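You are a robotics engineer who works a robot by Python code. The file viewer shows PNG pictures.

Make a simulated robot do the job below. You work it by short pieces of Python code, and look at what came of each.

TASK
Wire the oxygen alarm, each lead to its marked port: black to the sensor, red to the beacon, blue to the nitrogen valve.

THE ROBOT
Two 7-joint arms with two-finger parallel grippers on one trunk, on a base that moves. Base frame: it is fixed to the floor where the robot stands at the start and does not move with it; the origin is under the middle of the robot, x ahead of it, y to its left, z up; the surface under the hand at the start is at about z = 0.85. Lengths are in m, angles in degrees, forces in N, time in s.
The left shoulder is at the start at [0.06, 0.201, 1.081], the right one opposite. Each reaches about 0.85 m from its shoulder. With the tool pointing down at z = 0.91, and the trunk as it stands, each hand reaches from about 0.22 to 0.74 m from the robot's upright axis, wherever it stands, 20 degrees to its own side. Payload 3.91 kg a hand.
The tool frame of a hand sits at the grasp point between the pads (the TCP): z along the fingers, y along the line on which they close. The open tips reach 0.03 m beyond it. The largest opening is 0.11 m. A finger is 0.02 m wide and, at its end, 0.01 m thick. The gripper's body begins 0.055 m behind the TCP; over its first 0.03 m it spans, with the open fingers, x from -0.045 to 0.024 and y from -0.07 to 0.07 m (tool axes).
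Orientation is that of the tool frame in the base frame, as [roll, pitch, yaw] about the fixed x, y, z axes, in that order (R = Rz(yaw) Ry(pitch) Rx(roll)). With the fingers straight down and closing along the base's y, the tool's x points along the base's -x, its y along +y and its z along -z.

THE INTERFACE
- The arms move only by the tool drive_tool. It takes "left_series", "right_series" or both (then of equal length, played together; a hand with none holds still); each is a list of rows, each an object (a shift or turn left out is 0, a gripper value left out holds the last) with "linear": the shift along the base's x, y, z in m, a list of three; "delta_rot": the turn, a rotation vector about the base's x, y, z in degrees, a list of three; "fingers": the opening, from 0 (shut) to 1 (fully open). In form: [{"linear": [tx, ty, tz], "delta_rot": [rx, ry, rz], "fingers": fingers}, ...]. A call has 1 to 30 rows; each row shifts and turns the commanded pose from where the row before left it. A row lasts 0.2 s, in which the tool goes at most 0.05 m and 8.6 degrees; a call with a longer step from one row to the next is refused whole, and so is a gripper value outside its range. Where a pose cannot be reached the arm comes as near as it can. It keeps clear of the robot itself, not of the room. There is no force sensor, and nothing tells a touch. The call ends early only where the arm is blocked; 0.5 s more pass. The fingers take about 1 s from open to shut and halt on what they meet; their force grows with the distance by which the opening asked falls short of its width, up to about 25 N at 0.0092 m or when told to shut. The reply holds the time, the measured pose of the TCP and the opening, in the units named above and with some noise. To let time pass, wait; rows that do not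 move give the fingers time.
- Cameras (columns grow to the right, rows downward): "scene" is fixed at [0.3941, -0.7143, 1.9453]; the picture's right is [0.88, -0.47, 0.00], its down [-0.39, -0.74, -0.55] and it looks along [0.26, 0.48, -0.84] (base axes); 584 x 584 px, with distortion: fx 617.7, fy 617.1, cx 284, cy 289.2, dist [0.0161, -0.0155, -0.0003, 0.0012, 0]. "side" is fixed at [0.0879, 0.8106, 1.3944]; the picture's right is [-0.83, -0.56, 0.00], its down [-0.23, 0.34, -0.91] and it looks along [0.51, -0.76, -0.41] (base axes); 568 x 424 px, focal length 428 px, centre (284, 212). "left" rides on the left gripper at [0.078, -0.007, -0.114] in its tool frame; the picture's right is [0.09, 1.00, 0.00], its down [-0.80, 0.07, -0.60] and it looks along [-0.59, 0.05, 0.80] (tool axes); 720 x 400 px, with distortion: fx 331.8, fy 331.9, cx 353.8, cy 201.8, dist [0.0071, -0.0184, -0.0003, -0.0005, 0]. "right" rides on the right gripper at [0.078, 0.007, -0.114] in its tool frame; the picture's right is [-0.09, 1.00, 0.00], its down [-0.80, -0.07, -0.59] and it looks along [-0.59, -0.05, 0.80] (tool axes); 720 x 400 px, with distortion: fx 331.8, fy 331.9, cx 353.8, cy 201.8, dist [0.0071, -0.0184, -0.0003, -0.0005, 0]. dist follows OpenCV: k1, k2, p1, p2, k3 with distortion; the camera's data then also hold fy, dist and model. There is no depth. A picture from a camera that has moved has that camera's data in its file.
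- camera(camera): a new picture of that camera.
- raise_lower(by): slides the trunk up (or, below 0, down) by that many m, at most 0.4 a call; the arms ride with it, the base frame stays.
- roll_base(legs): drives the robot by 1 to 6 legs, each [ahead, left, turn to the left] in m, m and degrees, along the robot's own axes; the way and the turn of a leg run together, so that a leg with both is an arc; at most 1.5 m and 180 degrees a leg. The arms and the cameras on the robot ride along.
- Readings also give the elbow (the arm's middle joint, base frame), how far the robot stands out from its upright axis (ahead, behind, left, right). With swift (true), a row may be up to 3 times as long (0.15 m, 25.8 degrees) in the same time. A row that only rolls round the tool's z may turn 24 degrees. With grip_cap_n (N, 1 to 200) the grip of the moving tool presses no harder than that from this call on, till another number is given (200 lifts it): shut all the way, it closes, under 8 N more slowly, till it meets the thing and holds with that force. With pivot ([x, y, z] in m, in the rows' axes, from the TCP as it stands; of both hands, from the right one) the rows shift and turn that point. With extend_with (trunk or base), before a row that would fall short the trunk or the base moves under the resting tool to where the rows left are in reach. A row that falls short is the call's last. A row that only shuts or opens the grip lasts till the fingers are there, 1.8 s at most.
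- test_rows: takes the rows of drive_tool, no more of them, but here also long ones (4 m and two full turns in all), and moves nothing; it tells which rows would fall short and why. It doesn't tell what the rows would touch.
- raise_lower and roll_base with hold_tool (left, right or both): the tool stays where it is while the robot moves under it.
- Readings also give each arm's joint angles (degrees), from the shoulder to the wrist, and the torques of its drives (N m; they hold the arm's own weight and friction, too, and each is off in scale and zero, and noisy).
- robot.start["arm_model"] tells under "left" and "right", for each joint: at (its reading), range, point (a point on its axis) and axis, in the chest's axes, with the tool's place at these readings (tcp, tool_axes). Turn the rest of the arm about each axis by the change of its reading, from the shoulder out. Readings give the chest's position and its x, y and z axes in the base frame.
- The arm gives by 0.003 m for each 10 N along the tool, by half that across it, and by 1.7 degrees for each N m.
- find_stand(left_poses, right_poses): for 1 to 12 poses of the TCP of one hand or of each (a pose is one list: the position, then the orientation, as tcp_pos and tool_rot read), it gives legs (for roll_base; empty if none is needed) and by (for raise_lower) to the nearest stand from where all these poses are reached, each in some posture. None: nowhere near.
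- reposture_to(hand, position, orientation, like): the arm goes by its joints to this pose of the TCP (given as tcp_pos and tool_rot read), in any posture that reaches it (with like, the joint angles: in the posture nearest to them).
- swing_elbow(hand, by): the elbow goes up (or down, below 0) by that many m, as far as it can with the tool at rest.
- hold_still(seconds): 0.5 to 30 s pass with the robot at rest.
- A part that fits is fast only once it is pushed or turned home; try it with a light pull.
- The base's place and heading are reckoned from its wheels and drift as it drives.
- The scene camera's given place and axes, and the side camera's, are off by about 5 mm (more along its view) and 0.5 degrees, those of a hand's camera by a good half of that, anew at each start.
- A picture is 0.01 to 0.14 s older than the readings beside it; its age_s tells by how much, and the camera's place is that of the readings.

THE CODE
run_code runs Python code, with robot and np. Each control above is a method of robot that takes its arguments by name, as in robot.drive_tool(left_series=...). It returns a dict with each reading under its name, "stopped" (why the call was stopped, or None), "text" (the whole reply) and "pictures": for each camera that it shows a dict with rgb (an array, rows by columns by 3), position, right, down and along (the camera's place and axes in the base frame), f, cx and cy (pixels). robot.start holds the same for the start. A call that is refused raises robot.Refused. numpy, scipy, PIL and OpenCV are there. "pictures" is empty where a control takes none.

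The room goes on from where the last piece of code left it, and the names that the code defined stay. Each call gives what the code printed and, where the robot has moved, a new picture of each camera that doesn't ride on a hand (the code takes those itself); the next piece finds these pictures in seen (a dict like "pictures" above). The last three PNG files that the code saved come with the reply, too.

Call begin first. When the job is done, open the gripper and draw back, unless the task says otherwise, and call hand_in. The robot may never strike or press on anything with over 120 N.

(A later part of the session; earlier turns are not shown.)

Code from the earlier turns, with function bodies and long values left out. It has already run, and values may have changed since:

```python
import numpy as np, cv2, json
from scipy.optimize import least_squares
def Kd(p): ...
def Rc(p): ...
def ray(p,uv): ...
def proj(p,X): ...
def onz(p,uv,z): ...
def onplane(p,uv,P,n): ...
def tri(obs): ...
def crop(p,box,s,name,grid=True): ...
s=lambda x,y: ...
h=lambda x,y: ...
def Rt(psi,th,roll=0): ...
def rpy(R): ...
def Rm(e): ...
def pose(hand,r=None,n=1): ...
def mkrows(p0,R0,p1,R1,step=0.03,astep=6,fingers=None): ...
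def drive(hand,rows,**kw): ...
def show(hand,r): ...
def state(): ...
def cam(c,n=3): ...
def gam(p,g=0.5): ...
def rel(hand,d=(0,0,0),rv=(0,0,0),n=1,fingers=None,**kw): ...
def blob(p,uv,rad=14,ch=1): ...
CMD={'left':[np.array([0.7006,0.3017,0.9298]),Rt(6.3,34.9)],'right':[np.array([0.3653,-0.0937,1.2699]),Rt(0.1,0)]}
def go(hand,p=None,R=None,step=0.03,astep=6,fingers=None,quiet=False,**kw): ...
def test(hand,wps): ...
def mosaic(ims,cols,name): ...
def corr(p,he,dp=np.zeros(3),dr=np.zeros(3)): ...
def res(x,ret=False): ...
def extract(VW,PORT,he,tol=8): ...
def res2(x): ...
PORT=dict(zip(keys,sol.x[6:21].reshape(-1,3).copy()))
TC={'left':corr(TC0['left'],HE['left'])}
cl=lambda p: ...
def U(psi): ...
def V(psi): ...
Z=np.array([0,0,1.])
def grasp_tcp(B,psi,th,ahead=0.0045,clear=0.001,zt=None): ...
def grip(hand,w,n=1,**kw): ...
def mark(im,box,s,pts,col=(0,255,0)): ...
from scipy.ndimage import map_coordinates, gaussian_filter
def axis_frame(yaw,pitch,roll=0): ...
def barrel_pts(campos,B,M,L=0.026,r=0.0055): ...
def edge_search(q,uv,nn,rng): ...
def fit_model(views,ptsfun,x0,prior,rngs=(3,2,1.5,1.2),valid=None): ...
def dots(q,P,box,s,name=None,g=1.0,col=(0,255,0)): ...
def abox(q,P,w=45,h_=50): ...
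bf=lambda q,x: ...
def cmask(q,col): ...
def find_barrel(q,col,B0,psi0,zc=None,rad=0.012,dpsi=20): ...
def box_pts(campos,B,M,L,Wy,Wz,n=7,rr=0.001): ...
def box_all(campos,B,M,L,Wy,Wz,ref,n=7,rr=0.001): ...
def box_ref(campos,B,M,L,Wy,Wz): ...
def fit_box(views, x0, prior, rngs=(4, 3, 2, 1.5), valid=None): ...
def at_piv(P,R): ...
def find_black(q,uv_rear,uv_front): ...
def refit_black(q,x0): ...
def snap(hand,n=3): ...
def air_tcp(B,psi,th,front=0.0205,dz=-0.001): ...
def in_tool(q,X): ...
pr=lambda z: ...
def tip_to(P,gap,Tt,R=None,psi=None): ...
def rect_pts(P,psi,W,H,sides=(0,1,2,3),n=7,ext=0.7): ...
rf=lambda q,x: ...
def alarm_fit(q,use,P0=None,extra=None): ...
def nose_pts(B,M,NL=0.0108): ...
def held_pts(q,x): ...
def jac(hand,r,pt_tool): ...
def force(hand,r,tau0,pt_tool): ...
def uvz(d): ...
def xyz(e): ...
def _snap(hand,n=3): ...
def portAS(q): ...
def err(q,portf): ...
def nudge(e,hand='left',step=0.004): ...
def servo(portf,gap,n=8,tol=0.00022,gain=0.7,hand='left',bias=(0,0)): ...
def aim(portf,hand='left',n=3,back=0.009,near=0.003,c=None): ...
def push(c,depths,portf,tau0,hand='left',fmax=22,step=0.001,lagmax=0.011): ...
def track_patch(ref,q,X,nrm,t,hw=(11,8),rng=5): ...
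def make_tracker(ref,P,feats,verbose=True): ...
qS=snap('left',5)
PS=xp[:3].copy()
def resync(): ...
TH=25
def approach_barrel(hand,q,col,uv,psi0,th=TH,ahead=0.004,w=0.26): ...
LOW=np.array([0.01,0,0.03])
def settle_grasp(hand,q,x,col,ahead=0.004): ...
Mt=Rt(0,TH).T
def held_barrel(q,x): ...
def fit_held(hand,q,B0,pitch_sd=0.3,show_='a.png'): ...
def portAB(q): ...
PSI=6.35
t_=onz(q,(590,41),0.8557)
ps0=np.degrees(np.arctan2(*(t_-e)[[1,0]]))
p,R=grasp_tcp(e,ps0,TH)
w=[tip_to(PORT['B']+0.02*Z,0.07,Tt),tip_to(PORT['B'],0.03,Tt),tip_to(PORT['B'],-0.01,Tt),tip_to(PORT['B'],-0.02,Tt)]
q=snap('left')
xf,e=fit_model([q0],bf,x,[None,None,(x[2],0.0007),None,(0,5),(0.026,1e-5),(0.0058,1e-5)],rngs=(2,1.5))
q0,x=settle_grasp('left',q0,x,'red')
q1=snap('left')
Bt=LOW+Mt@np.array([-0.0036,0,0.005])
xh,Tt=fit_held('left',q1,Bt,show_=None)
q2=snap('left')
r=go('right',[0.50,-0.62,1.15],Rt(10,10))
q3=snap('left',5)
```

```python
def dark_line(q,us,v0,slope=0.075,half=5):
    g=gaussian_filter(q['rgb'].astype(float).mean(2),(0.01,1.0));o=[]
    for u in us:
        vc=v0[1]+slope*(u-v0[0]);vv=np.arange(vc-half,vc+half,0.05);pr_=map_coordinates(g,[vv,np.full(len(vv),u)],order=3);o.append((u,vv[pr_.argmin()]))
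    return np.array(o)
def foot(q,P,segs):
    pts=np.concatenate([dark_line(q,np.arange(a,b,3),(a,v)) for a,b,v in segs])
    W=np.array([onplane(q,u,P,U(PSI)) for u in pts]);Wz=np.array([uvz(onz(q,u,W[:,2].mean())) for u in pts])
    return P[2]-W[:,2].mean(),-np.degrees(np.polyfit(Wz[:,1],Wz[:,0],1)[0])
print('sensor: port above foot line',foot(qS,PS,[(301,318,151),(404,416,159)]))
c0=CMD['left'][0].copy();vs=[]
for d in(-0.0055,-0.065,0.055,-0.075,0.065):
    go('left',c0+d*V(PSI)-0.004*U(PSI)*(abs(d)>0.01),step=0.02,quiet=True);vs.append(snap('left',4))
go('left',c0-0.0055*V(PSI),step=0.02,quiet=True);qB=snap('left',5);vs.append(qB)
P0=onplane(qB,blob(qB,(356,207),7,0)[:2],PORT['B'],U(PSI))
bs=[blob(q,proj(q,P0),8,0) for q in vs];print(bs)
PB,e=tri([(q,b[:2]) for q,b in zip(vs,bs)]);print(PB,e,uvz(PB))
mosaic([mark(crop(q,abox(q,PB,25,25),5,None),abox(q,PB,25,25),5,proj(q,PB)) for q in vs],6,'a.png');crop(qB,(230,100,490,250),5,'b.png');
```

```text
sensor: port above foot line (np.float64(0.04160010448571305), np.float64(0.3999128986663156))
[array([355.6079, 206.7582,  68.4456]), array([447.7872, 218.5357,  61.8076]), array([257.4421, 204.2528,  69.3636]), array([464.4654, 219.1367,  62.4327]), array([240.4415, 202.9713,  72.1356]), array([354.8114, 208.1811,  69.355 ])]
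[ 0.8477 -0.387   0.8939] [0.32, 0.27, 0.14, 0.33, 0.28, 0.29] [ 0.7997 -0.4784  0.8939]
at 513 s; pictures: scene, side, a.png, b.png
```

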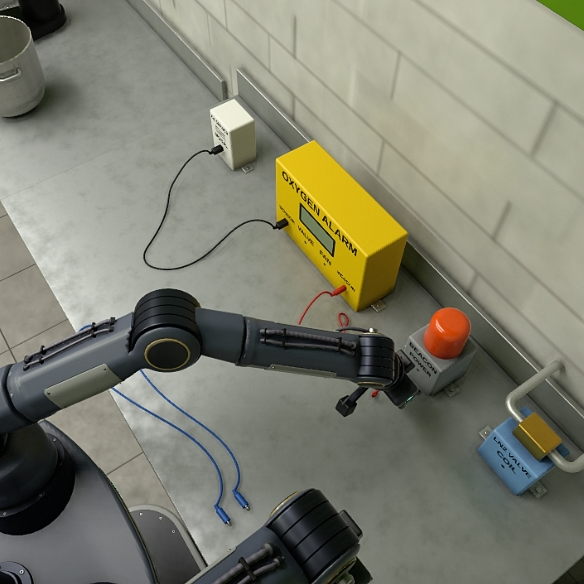

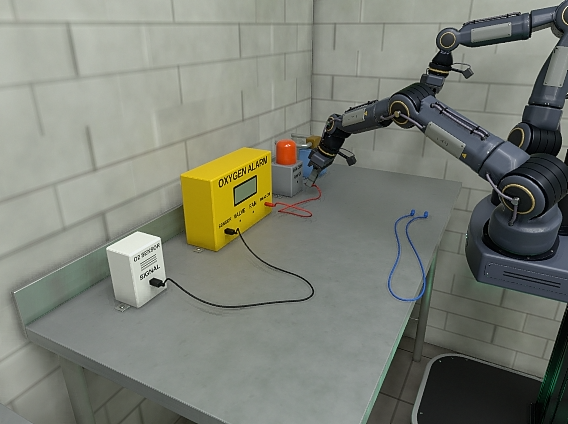

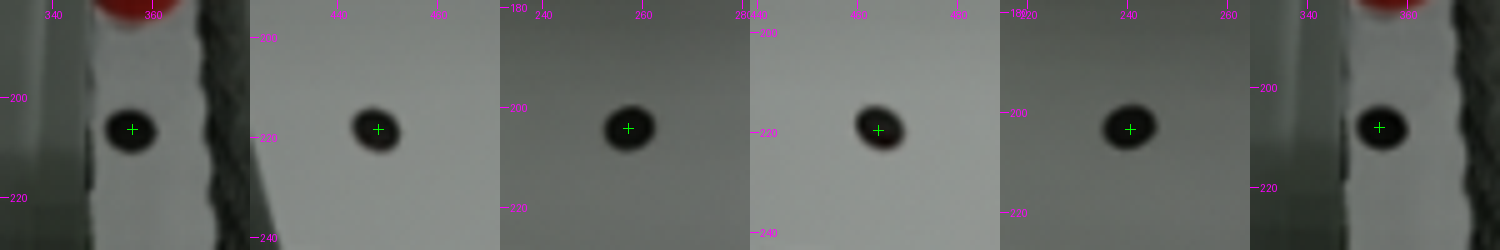

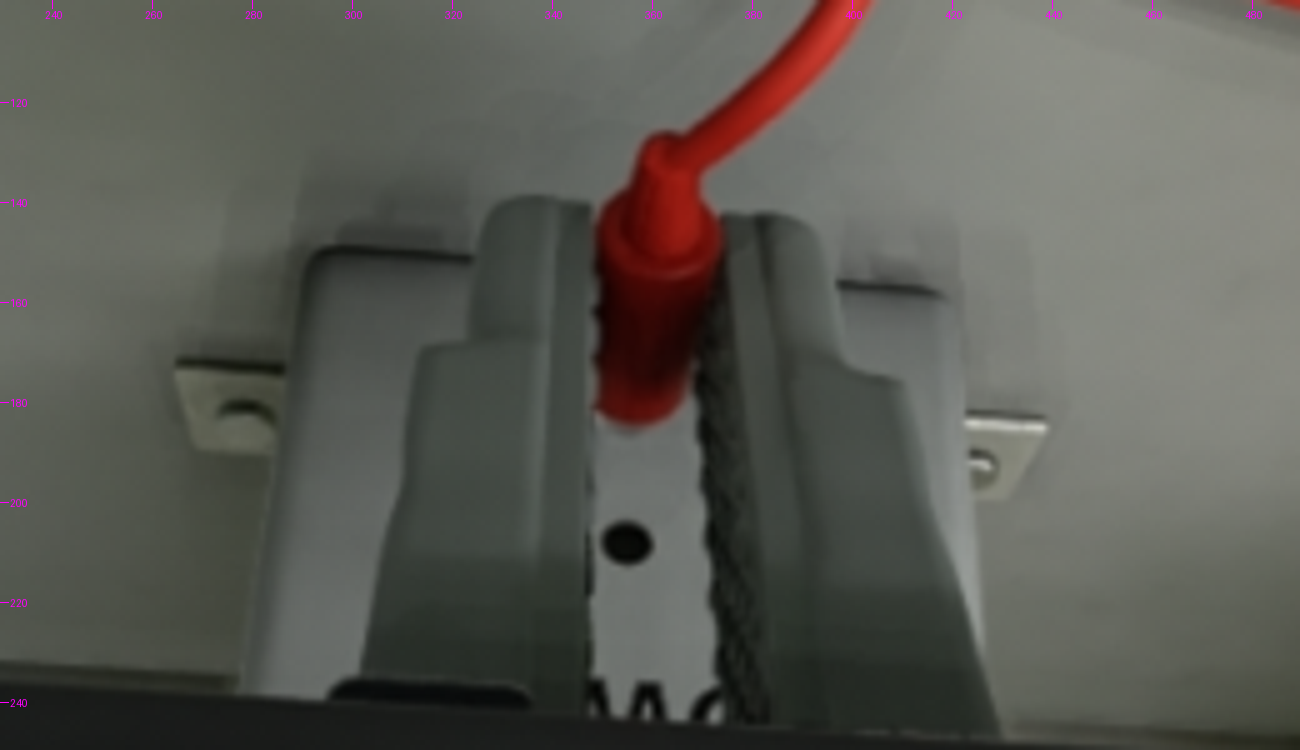

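```python
PB=onplane(qB,bs[-1][:2],PB,U(PSI));print('foot',foot(qB,PB,[(298,322,149.5),(400,414,156.5)]))
xh2,T2=fit_held('left',qB,xh[:3],pitch_sd=2,show_=None)
Tt=(Tt+T2)/2
feats=[(onz(qB,(270,176),0.852),Z,(9,9)),(onz(qB,(435,186),0.852),Z,(7,8)),(onplane(qB,(299,152),PB,U(PSI)),U(PSI),(10,7)),(onplane(qB,(414,158),PB,U(PSI)),U(PSI),(8,6))]
portB=make_tracker(qB,PB,feats)
c,q=aim(portB,n=4)
c=c+[0,0.0001,0.0003]
a=crop(gam(q,.7),(330,115,395,215),8,None)
tau0=np.mean([state()['left_joint torques'] for _ in range(2)],0)
q=push(c,[0.001,0.0025,0.004],portB,tau0,lagmax=0.0022,fmax=5)
mosaic([a,crop(gam(q,.7),(330,115,395,215),8,None)],2,'a.png')
```

```text
foot (np.float64(0.04127661950774053), np.float64(0.3842057788829878))
held [10.91  0.27 23.83] [-0.07  0.23] 2.53 res 0.04 tip [-21.15   0.22  38.62]
   [trk [np.float64(1.0), np.float64(0.99), np.float64(1.0), np.float64(1.0)] [0. 0. 0.] 0.08 ]   [trk [np.float64(0.96), np.float64(0.96), np.float64(0.96), np.float64(0.99)] [ 0.4 -0.1 -0.6] 0.16 ]  e [ 3.52  0.71 -0.11] [ 762.48 -479.48  920.22]
   [trk [np.float64(0.96), np.float64(0.97), np.float64(0.91), np.float64(0.98)] [ 0.3 -0.2  0.1] 0.3 ]  e [ 2.54 -0.26  0.07] [ 762.02 -479.74  920.29]
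   [trk [np.float64(0.97), np.float64(0.97), np.float64(0.97), np.float64(0.98)] [0.9 0.5 0.2] 0.13 ]  e [4.35 0.01 0.19] [ 763.6  -479.61  920.44]
   [trk [np.float64(0.97), np.float64(0.97), np.float64(0.92), np.float64(0.98)] [-0.1 -0.7 -0.6] 0.31 ]  e [ 2.75  0.03 -0.12] [ 762.45 -479.58  920.2 ]
   [trk [np.float64(0.95), np.float64(0.96), np.float64(0.92), np.float64(0.99)] [ 0.6 -0.6  0.2] 0.25 ]cmd 1.0 depth 0.19 lat [-0.11 -0.34] F [ 1.4 -0.3 -0.2] rot [0.1 0.1 0. ]
   [trk [np.float64(0.95), np.float64(0.94), np.float64(0.95), np.float64(0.99)] [ 0.3 -0.1  0.3] 0.24 ]cmd 2.5 depth 1.43 lat [-0.02 -0.04] F [ 2.5 -0.4  0.1] rot [0.1 0.1 0.1]
   [trk [np.float64(0.95), np.float64(0.94), np.float64(0.95), np.float64(0.99)] [-0.1 -0.5  0.2] 0.29 ]cmd 4.0 depth 2.30 lat [-0.03 -0.08] F [ 4.2 -1.  -0.6] rot [0.2 0.2 0. ]
at 529 s; pictures: scene, side, a.png
```

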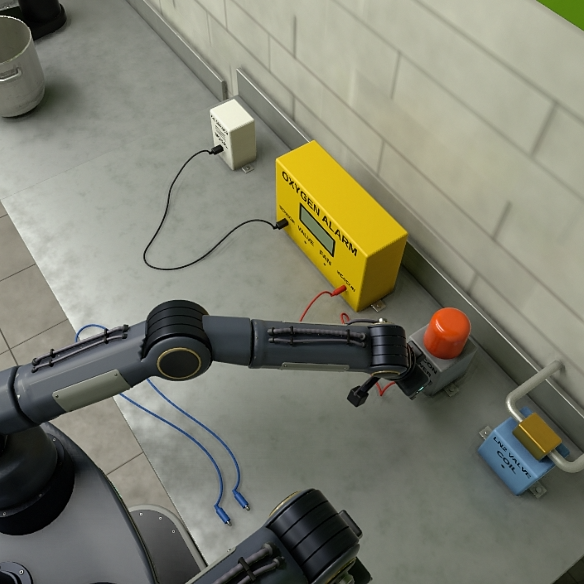

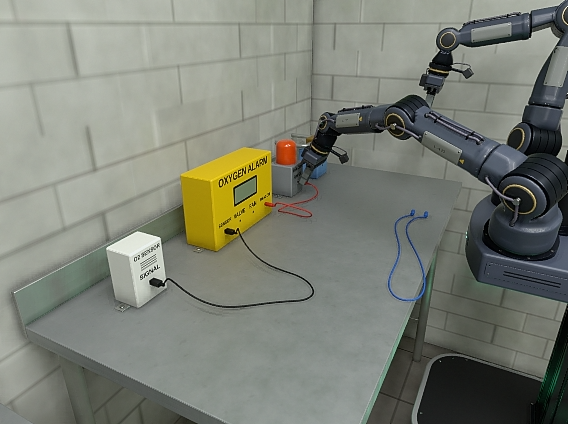

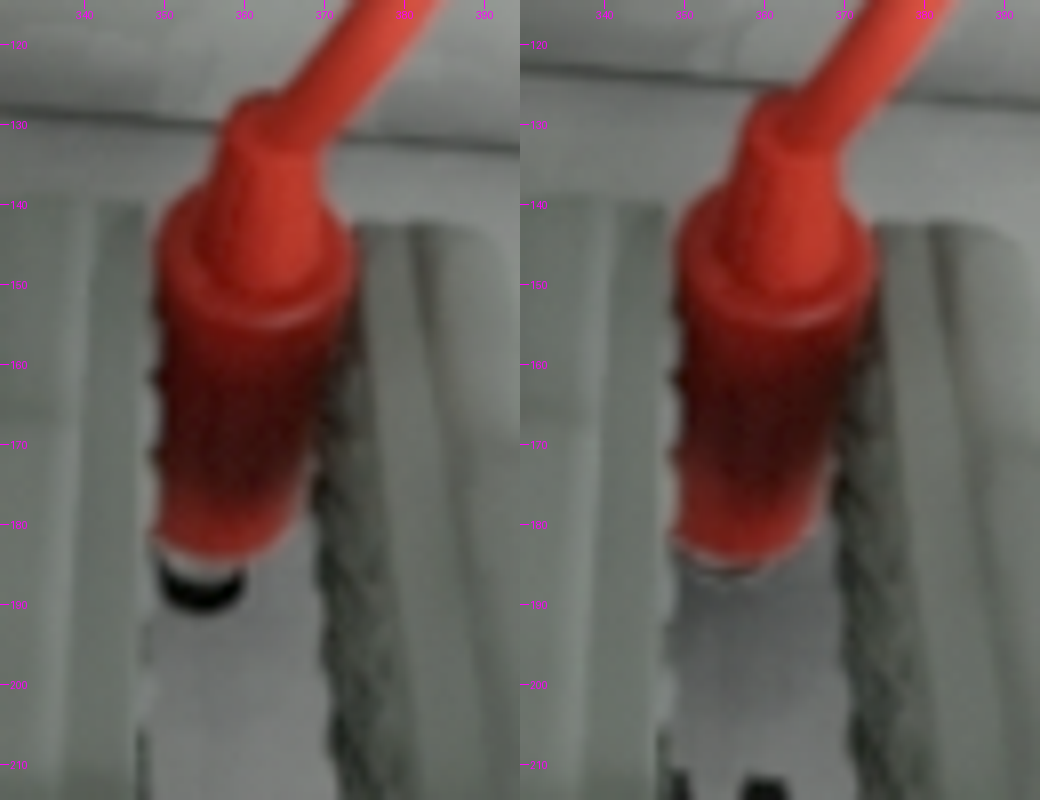

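```python
portB=make_tracker(qB,PB,feats,False)
q=push(c,[0.006,0.008,0.010,0.012,0.0135,0.015,0.016],portB,tau0,fmax=15,lagmax=0.008)
fit_held('left',q,xh[:3],pitch_sd=5)
for d in [0.011,0.009,0.008,0.007,0.006]:
    q=push(c,[d],portB,tau0)
    if force('left',q['r'],tau0,Tt)[0]<-2.8:break
```

```text
cmd 6.0 depth 3.30 lat [ 0.03 -0.04] F [ 5.5 -1.6 -0.8] rot [0.3 0.3 0.1]
cmd 8.0 depth 4.35 lat [-0.02  0.01] F [ 8.3 -1.7 -0.5] rot [0.3 0.5 0.1]
cmd 10.0 depth 4.87 lat [-0.05  0.  ] F [10.3 -1.3 -1.2] rot [0.1 0.6 0.1]
cmd 12.0 depth 9.03 lat [-0.06  0.15] F [ 8.1 -1.8 -0.2] rot [0.2 0.6 0. ]
cmd 13.5 depth 9.18 lat [-0.    0.06] F [10.1 -1.5 -0.5] rot [0.2 0.6 0.1]
cmd 15.0 depth 9.27 lat [0.   0.21] F [14.2 -1.7 -1.3] rot [0.2 0.8 0.1]
cmd 16.0 depth 9.36 lat [0.07 0.29] F [15.3 -2.9 -0.3] rot [0.3 1.1 0.1]
held [10.85  0.36 23.81] [-0.02  1.42] 2.59 res 0.13 tip [-21.5    0.35  37.93]
cmd 11.0 depth 9.40 lat [0.02 0.18] F [ 4.2 -0.9  0.1] rot [0.2 0.3 0.1]
cmd 9.0 depth 9.15 lat [-0.06 -0.09] F [-3.3  1.8  1.4] rot [-0.  -0.2 -0.1]
at 541 s; pictures: scene, side, a.png
```

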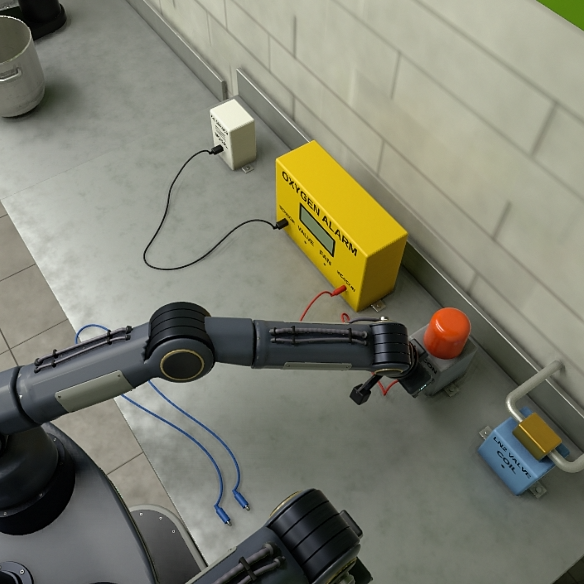

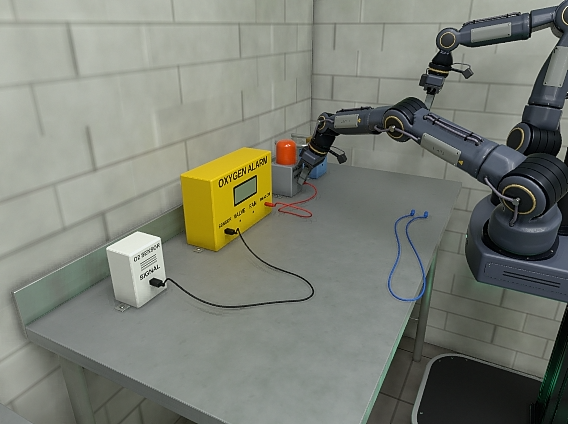

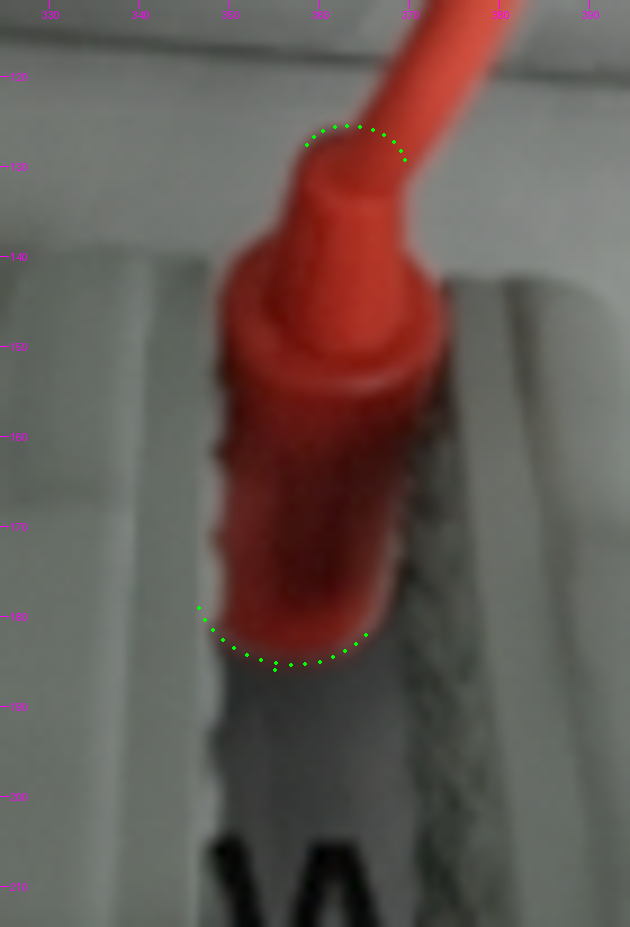

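```python
q=push(c,[0.012,0.015,0.010],portB,tau0)
grip('left',0.03)
p,R=CMD['left']
go('left',p+0.035*Z-0.008*U(PSI),step=0.006,quiet=True)
q=snap('left');crop(gam(q,.7),(300,60,420,180),7,'a.png')
go('left',p+0.08*Z-0.06*U(PSI),step=0.015,quiet=True)
r=go('right',[0.60,-0.66,1.17],Rt(10,20));print(r['stands out'],r['right_elbow'])
w=[([0.58,-0.40,1.0],Rt(-30,25)),([0.45,-0.42,0.96],Rt(-85,25)),([0.45,-0.43,0.881],Rt(-85,25))]
test('left',w)
go('left',*w[0],quiet=True);go('left',*w[1])
q=snap('left');crop(q,(160,0,580,220),3,'b.png');
```

```text
cmd 12.0 depth 9.29 lat [0.   0.09] F [1.8 0.7 2.5] rot [ 0.1  0.3 -0. ]
cmd 15.0 depth 9.25 lat [-0.04  0.11] F [10.  -1.6 -0.3] rot [0.2 0.7 0.1]
cmd 10.0 depth 9.37 lat [0.07 0.12] F [3.  0.5 0.5] rot [0.1 0.2 0. ]
grip 0.0297 None
right [ 0.6011 -0.6613  1.1706] [179.7, 19.7, -170.0] w 0.0301 q [52.6, 8.9, 58.8, 91.0, -28.9, 67.3, 4.7] t 551.0
[0.682, 0.287, 0.295, 0.425] [0.2276, -0.7525, 1.381]
every row is in reach
left [ 0.45   -0.4201  0.959 ] [179.8, 25.1, 95.0] w 0.0297 q [-2.1, 40.5, 36.7, 117.5, -37.3, 31.0, -27.2] t 556.0
at 557 s; pictures: scene, side, a.png, b.png
```

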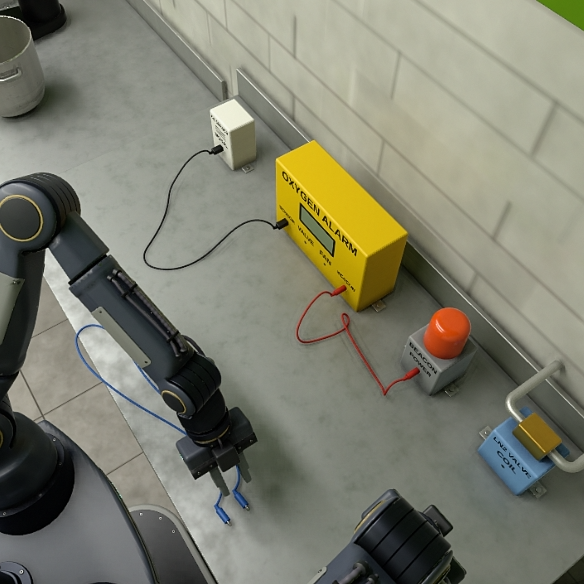

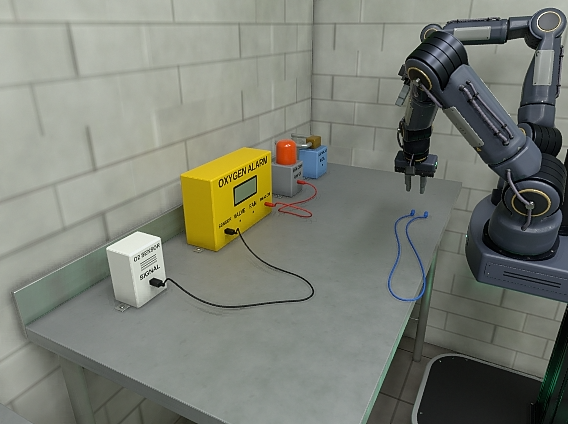

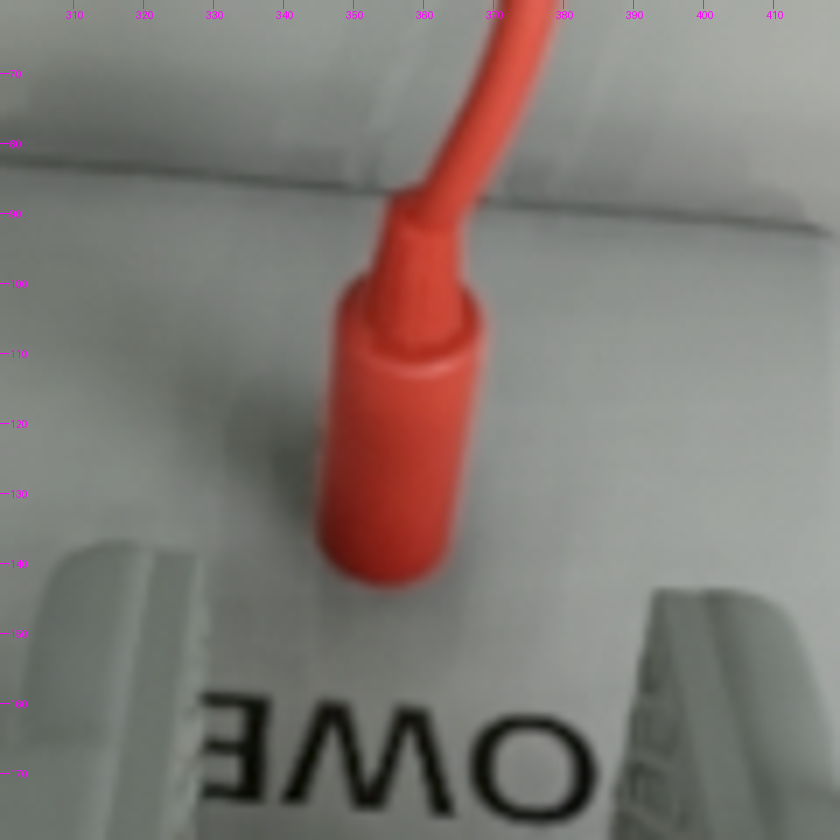

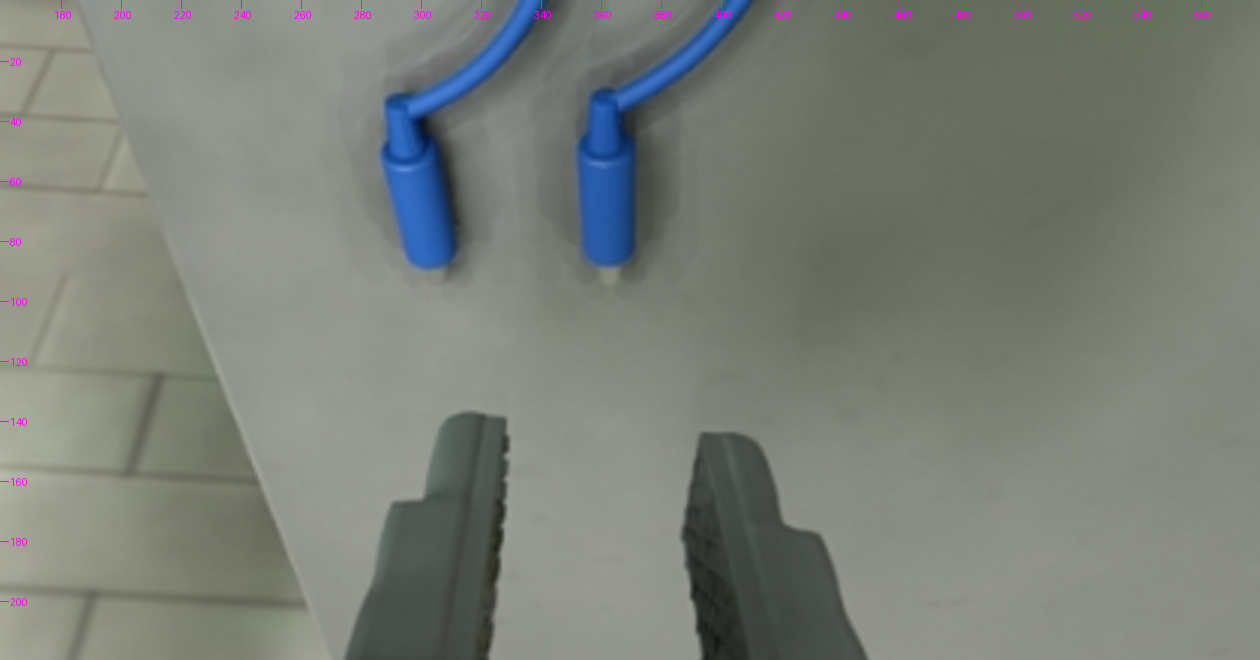

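```python
xb1=find_barrel(q,'blue',onz(q,(295.5,49),0.8557),-80,rad=0.005)
q0,x=approach_barrel('left',q,'blue',(361.5,47),-80)
q0,x=settle_grasp('left',q0,x,'blue')
dots(q0,bf(q0,x)[0],(300,100,420,220),8,'a.png',0.7);
```

```text
barrel [  0.4104  -0.4351   0.8557 -77.2059] score 1.0 res 0.15
barrel [  0.4488  -0.4265   0.8557 -77.5493] score 1.0 res 0.11
barrel [  0.4505  -0.4266   0.8557 -77.1817] score 1.0 res 0.11
off [ 0.0023 -0.0003  0.0005]
barrel [  0.4493  -0.4255   0.8557 -77.1655] score 1.0 res 0.2
off [ 0.0011  0.0011 -0.0005]
barrel [  0.45    -0.4263   0.8557 -77.2953] score 1.0 res 0.27
left to go (along, across, z) [-0.5932  0.1761 -0.2522] F [-0.3  0.3  0.6]
low z 0.8497 F [ 0.4 -0.6 -3.4]
barrel [  0.4492  -0.425    0.8553 -77.3812] score 1.0 res 0.21
shift along, across -0.2313304406208417 0.021023772350810255
barrel [  0.4496  -0.4248   0.8553 -77.7948] score 1.0 res 0.22
low corner vs rear: ahead 4.1 across -0.8 below axis 4.6 [ 0.  -0.2 -0.6]
at 564 s; pictures: scene, side, a.png
```

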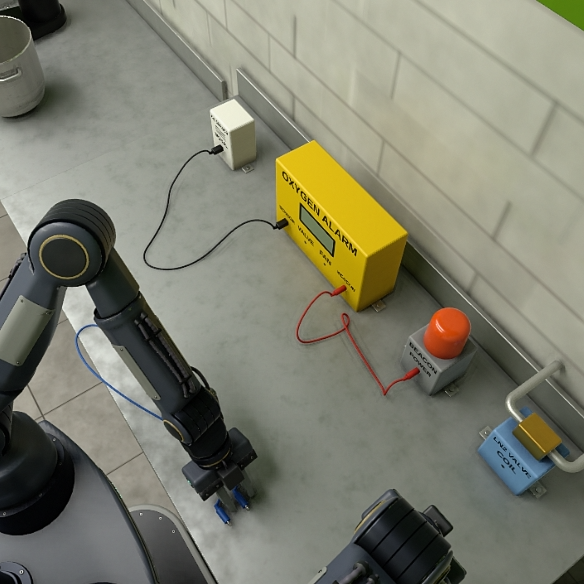

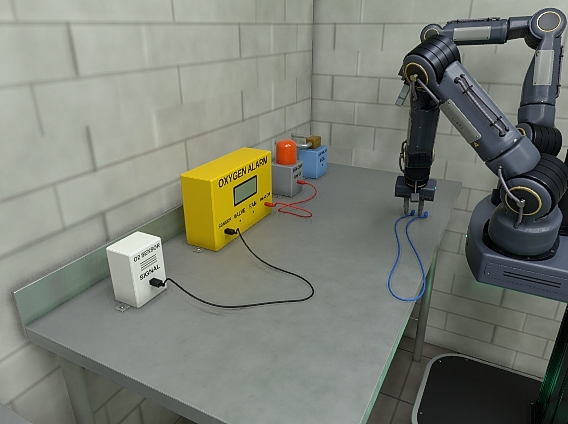

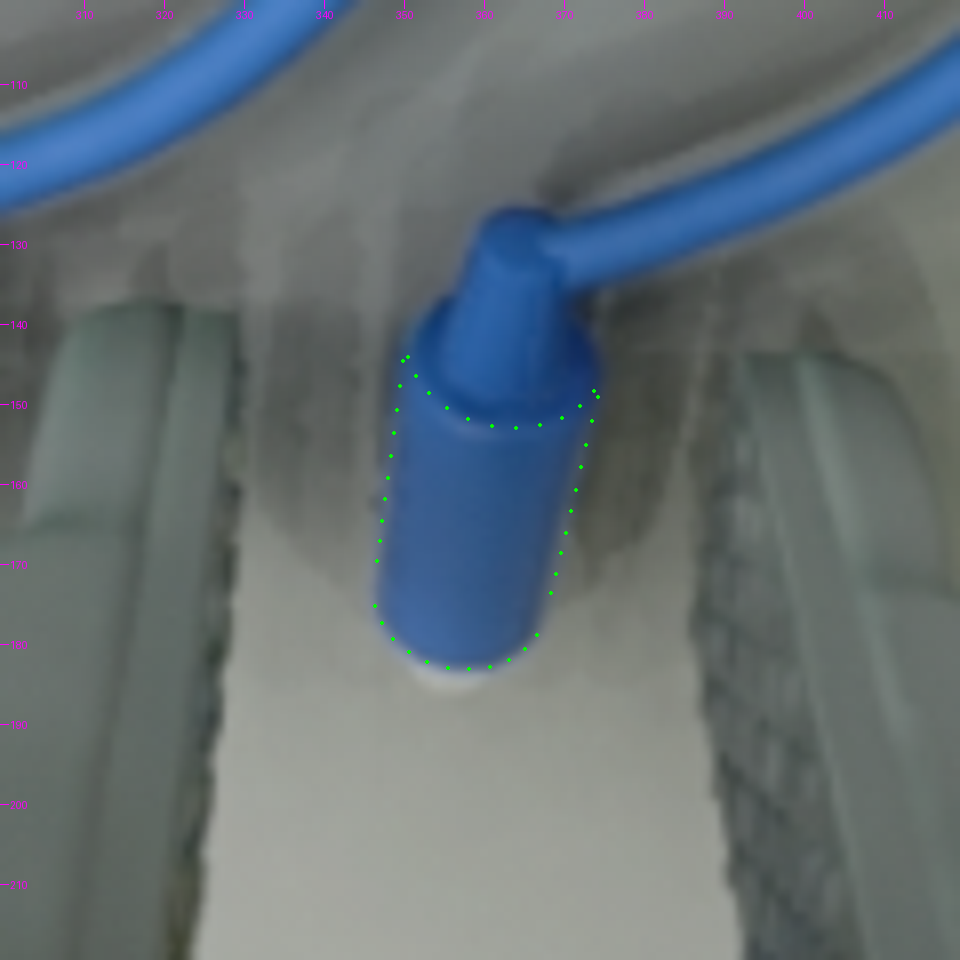

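```python
grip('left',0);q1=snap('left')
Bt=LOW+Mt@np.array([-0.004,0,0.0049])
xh,Tt=fit_held('left',q1,Bt,show_=None)
go('left',CMD['left'][0]+0.05*Z,step=0.01,quiet=True)
go('left',[0.58,-0.40,0.96],Rt(-50,TH),step=0.02,quiet=True)
go('left',[0.67,-0.27,0.99],Rt(-20,TH),step=0.02,quiet=True)
go('left',[0.70,-0.12,0.99],Rt(0,TH),step=0.02)
q2=snap('left');crop(q2,(0,0,720,260),2,'b.png');
```

```text
grip 0.0103 None
held [11.85 -0.24 23.96] [ 0.92 -0.02] 1.75 res 0.11 tip [-20.13   0.33  38.89]
left [ 0.7001 -0.1194  0.9879] [179.9, 25.0, 179.9] w 0.0103 q [0.7, 39.6, 2.1, 81.8, -29.8, 36.4, 10.6] t 572.7
at 573 s; pictures: scene, side, b.png
```

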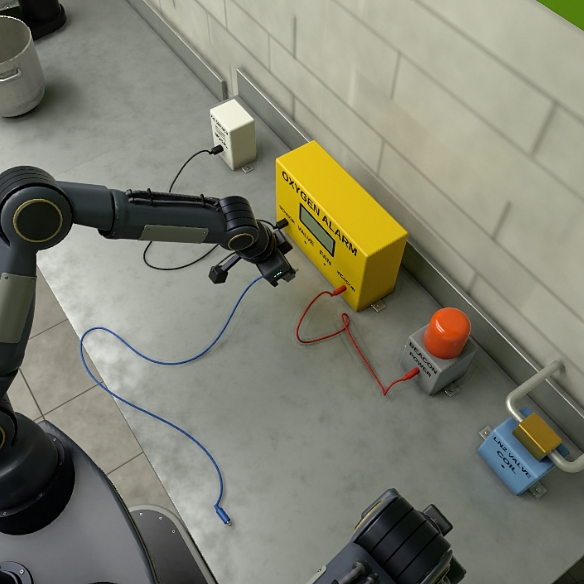

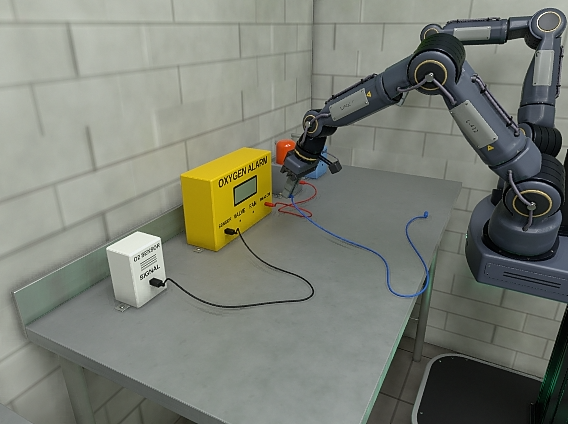

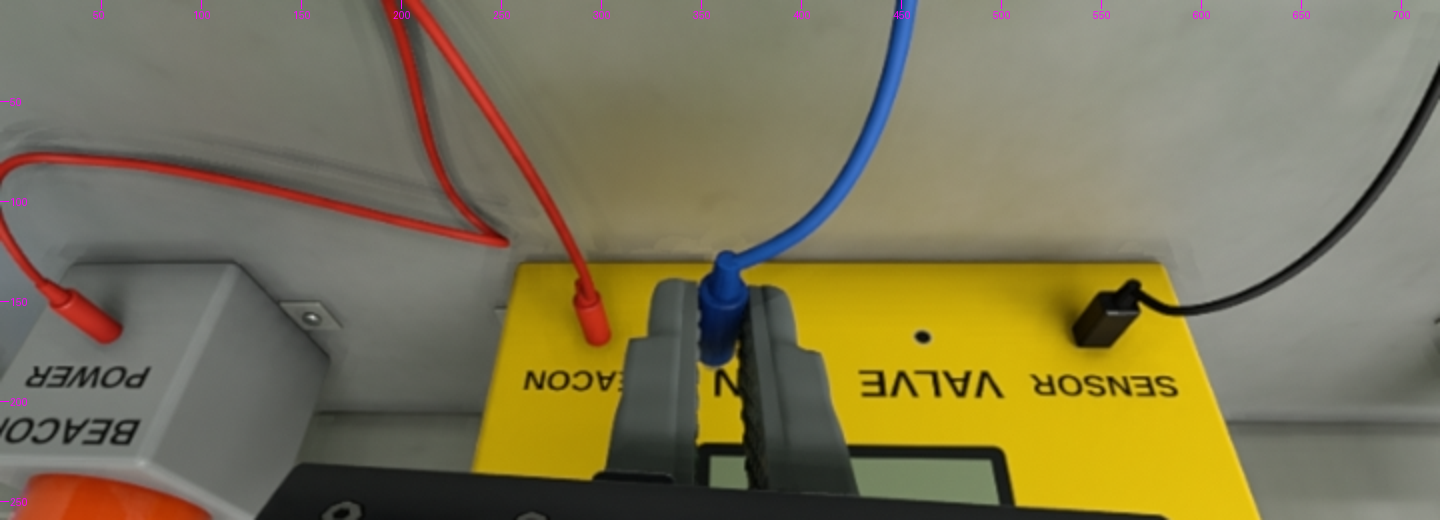

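```python
go('left',*tip_to(PORT['AV']+0.02*Z,0.05,Tt),step=0.02);go('left',*tip_to(PORT['AV']-0.003*Z-0.001*V(PSI),0.02,Tt),step=0.01)
qV=snap('left',5);print(proj(qV,PORT['AV']))
xh,Tt=fit_held('left',qV,Bt,pitch_sd=1)
crop(qV,(60,100,620,260),3,'b.png');
```

```text
left [ 0.7253 -0.0335  0.9387] [179.9, 24.9, -173.6] w 0.0103 q [10.7, 47.5, 3.6, 71.6, -29.5, 35.7, 7.0] t 574.9
left [ 0.7569 -0.0325  0.9173] [179.7, 25.0, -173.8] w 0.0103 q [10.8, 54.4, 4.0, 62.5, -29.0, 37.7, 5.4] t 576.3
[355.5661 204.0624]
held [11.54  0.18 23.93] [ 0.1 -0.8] 2.45 res 0.06 tip [-20.24   0.24  39.29]
at 577 s; pictures: scene, side, a.png, b.png
```

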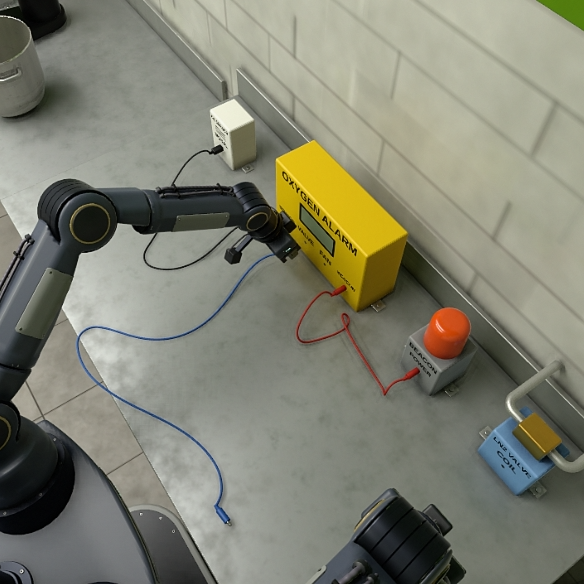

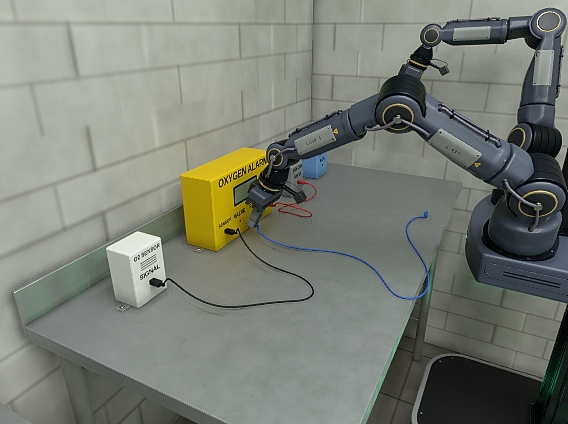

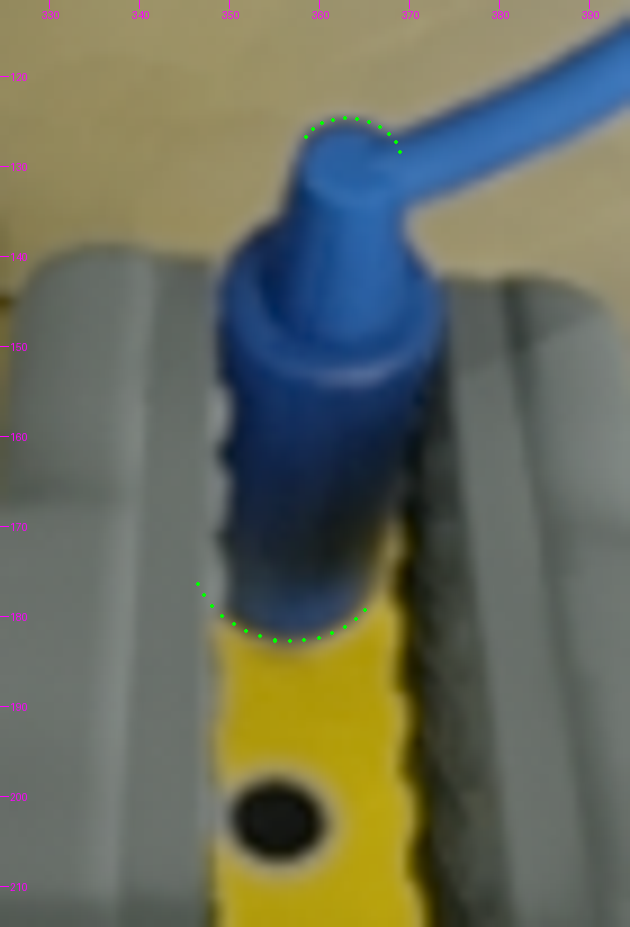

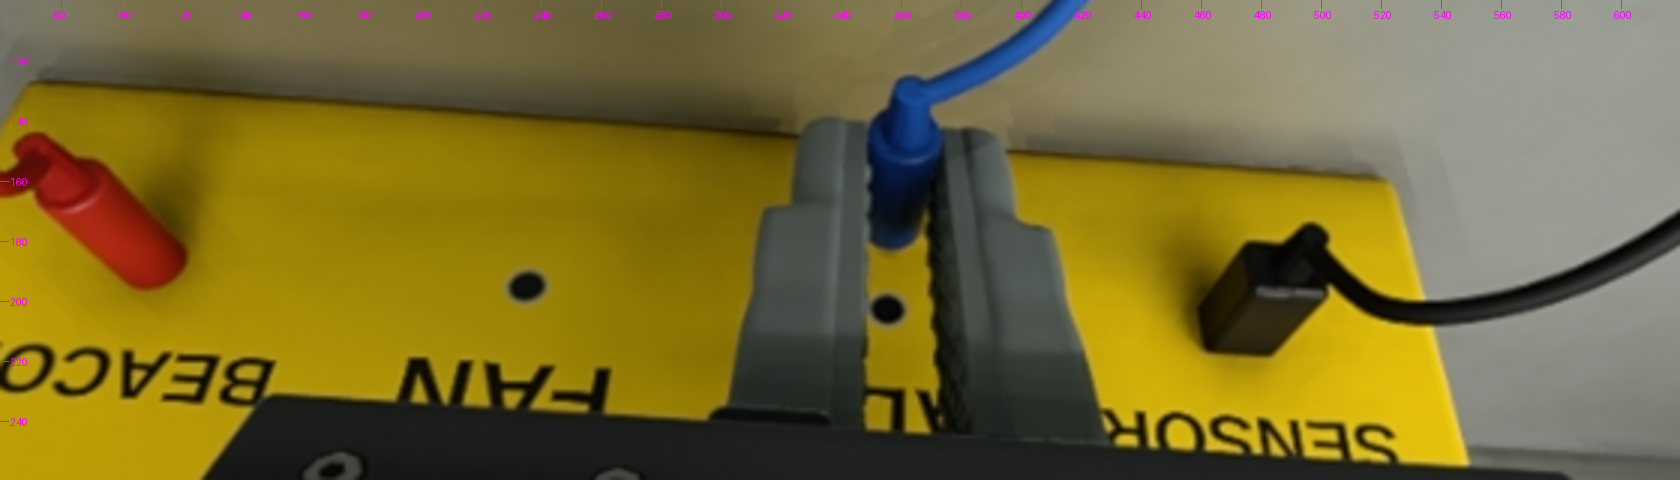

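```python
xh,Tt=fit_held('left',qV,Bt,pitch_sd=0.4,show_=None)
ob=[(1,blob(qV,(355.3,202.5),7,0)[:2]),(2,blob(qV,(235,195),10,0)[:2])]
so=least_squares(lambda x:np.r_[np.concatenate([(proj(qV,x[:3]-0.07*(i-1)*V(x[3])-0.07*(i-1)*np.radians(x[4])*Z)-b)/0.1 for i,b in ob]),(x[3]-PSI)/0.15,x[4]/0.15],np.r_[PORT['AV'],PSI,0],x_scale=[.001,.001,.001,.1,.1]);print(so.x,so.fun,PORT['AV'])
PV=so.x[:3].copy();n_=U(PSI)
feats=[(onplane(qV,u,PV,n_),n_,hw) for u,hw in[((235,195),(10,9)),((440,241),(10,7)),((485,243),(10,7)),((215,225),(12,7)),((130,222),(12,9)),((520,162),(8,7))]]
portV=make_tracker(qV,PV,feats)
c,q=aim(portV,n=4)
c=c+[0,0.0001,0.0002]
a=crop(gam(q,.7),(330,115,395,215),8,None)
tau0=np.mean([state()['left_joint torques'] for _ in range(2)],0)
q=push(c,[0.001,0.0025,0.004],portV,tau0,lagmax=0.0022,fmax=5)
mosaic([a,crop(gam(q,.7),(330,115,395,215),8,None)],2,'a.png')
```

```text
held [11.54  0.17 24.01] [ 0.1  -0.64] 2.41 res 0.09 tip [-20.28   0.23  39.28]
[ 0.808  -0.0253  0.8931  6.3799 -0.0544] [-0.0086  0.134   0.0084 -0.1311  0.1991 -0.3625] [ 0.8075 -0.0249  0.8942]
   [trk [np.float64(1.0), np.float64(1.0), np.float64(1.0), np.float64(1.0), np.float64(1.0), np.float64(1.0)] [-0. -0. -0.] 0.02 ]   [trk [np.float64(0.99), np.float64(0.98), np.float64(0.98), np.float64(0.99), np.float64(0.99), np.float64(0.98)] [-0.7  1.2  1. ] 0.42 ]  e [ 3.65 -0.33  0.81] [ 762.41 -114.29  922.2 ]
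   [trk [np.float64(0.99), np.float64(0.97), np.float64(0.98), np.float64(0.99), np.float64(0.98), np.float64(0.98)] [-0.7  0.8  0.1] 0.3 ]  e [ 4.11 -0.34 -0.56] [ 763.53 -114.62  921.63]
   [trk [np.float64(0.99), np.float64(0.97), np.float64(0.97), np.float64(1.0), np.float64(0.98), np.float64(0.98)] [-0.6  1.1 -0.5] 0.23 ]  e [ 3.01  0.37 -0.49] [ 762.97 -114.09  921.43]
   [trk [np.float64(0.99), np.float64(0.97), np.float64(0.98), np.float64(0.99), np.float64(0.99), np.float64(0.98)] [-0.7  1.1  0.3] 0.18 ]  e [ 2.53 -0.65  0.47] [ 762.5  -114.98  922.22]
   [trk [np.float64(0.99), np.float64(0.98), np.float64(0.97), np.float64(0.99), np.float64(0.99), np.float64(0.98)] [-1.5  1.3  0.5] 0.39 ]cmd 1.0 depth -0.16 lat [-0.14 -0.27] F [ 3.8 -0.  -0.1] rot [0.1 0.4 0.1]
   [trk [np.float64(0.98), np.float64(0.98), np.float64(0.97), np.float64(0.99), np.float64(0.99), np.float64(0.98)] [-0.3  1.6  0.2] 0.16 ]cmd 2.5 depth 0.56 lat [-0.18 -0.3 ] F [ 4.6 -0.  -0.5] rot [0.2 0.4 0. ]
   [trk [np.float64(0.98), np.float64(0.98), np.float64(0.97), np.float64(0.99), np.float64(0.99), np.float64(0.98)] [-0.7  1.6  0.8] 0.3 ]cmd 4.0 depth 1.31 lat [-0.12 -0.19] F [ 6.9 -0.5 -1.4] rot [0.2 0.6 0.2]
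at 592 s; pictures: scene, side, a.png
```

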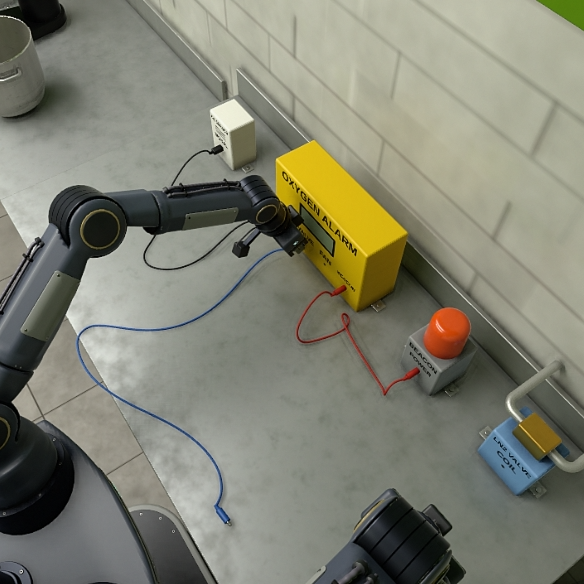

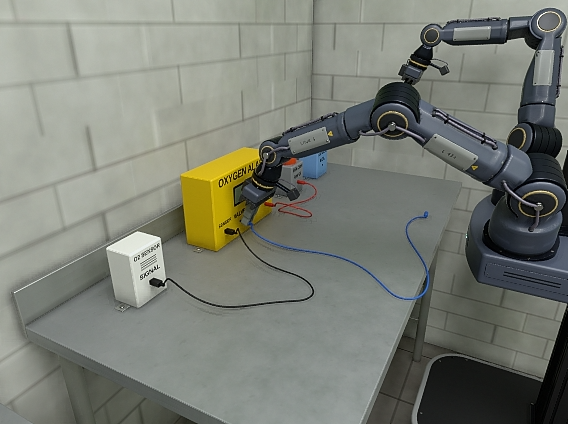

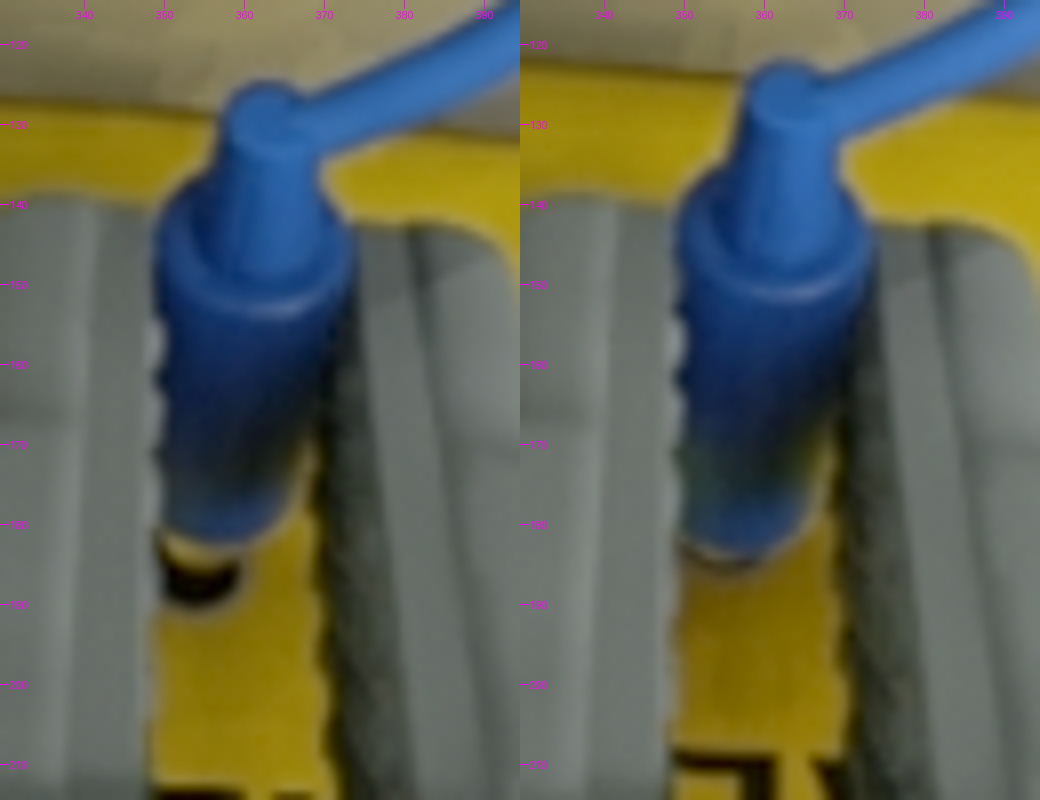

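```python
def fit_held2(hand,q,xh,show_='a.png'):
    # the plug turns about the middle of the pad contact
    qt=dict(TC[hand],rgb=q['rgb']);M0=Mt@axis_frame(xh[3],xh[4]);Cc=xh[:3]+M0[:,0]*0.008
    def pts(q,x):
        M=Mt@axis_frame(x[3],x[4]);return held_barrel(q,np.r_[x[:3]-M[:,0]*0.008,x[3:]])
    x,e=fit_model([qt],pts,np.r_[Cc,xh[3:]],[(Cc[0],.0003),(Cc[1],.0003),(Cc[2],.0003),(xh[3],.7),(xh[4],6),(xh[5],.00003)],rngs=(3,2,1.5,1))
    M=Mt@axis_frame(x[3],x[4]);xo=np.r_[x[:3]-M[:,0]*0.008,x[3:]];T_=xo[:3]+M[:,0]*0.0353
    print('slip',(Mt.T@(x[:3]-Cc)*1000).round(2),'yaw,pitch',x[3:5].round(2),'tip moved',(Mt.T@(T_-Tt)*1000).round(2),round(e,2))
    dots(qt,np.r_[held_barrel(qt,xo)[0],[T_]],(325,112,395,215),9,show_,0.7);return xo,T_
xo,T_=fit_held2('left',q,xh)
```

```text
slip [-0.11 -0.29 -0.13] yaw,pitch [-0.72  4.26] tip moved [-0.18 -0.68  2.2 ] 0.16
at 592 s; pictures: a.png
```

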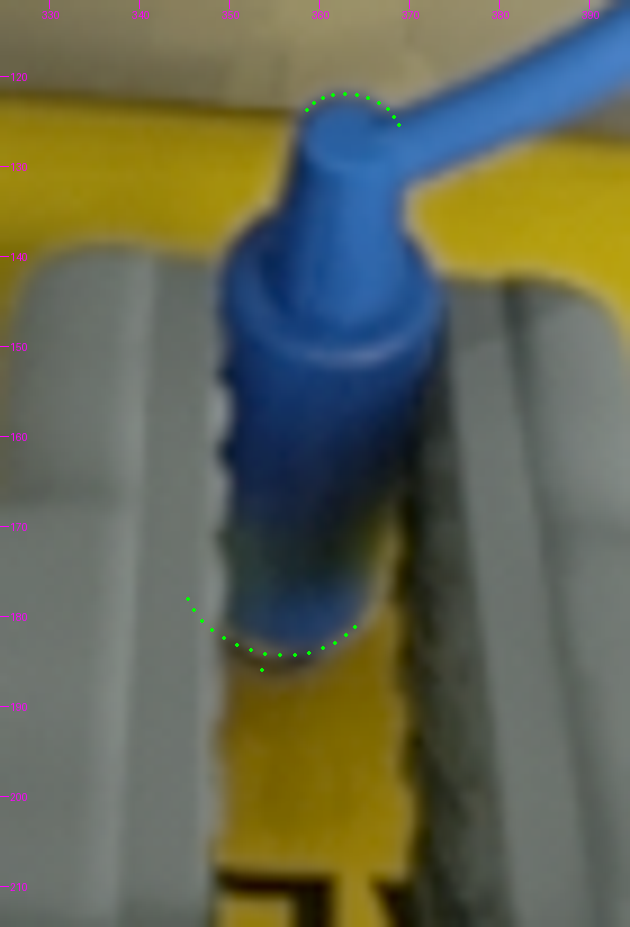

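```python
portV=make_tracker(qV,PV,feats,False)
c=c+[0,0,0.0016]
for d in(0.004,0.0055,0.007):
    q=push(c,[d],portV,tau0,fmax=10);xo,T_=fit_held2('left',q,xh)
    if abs(xo[4])>6 or force('left',q['r'],tau0,Tt)[0]>11:break
```

```text
cmd 4.0 depth 1.67 lat [-0.2  -0.26] F [ 7.3 -0.6  0.6] rot [0.2 0.8 0.1]
slip [-0.26 -0.05 -0.22] yaw,pitch [0.19 3.46] tip moved [-0.31 -0.    1.73] 0.21
cmd 5.5 depth 2.12 lat [-0.15 -0.26] F [8.2 0.3 0.7] rot [-0.   0.7  0. ]
slip [-0.38 -0.02 -0.26] yaw,pitch [0.22 2.9 ] tip moved [-0.41  0.04  1.43] 0.15
cmd 7.0 depth 2.77 lat [-0.2  -0.34] F [10.9  0.7  1.7] rot [-0.1  0.9 -0. ]
slip [-0.35 -0.01 -0.25] yaw,pitch [0.16 2.94] tip moved [-0.38  0.03  1.45] 0.09
at 595 s; pictures: scene, side, a.png
```

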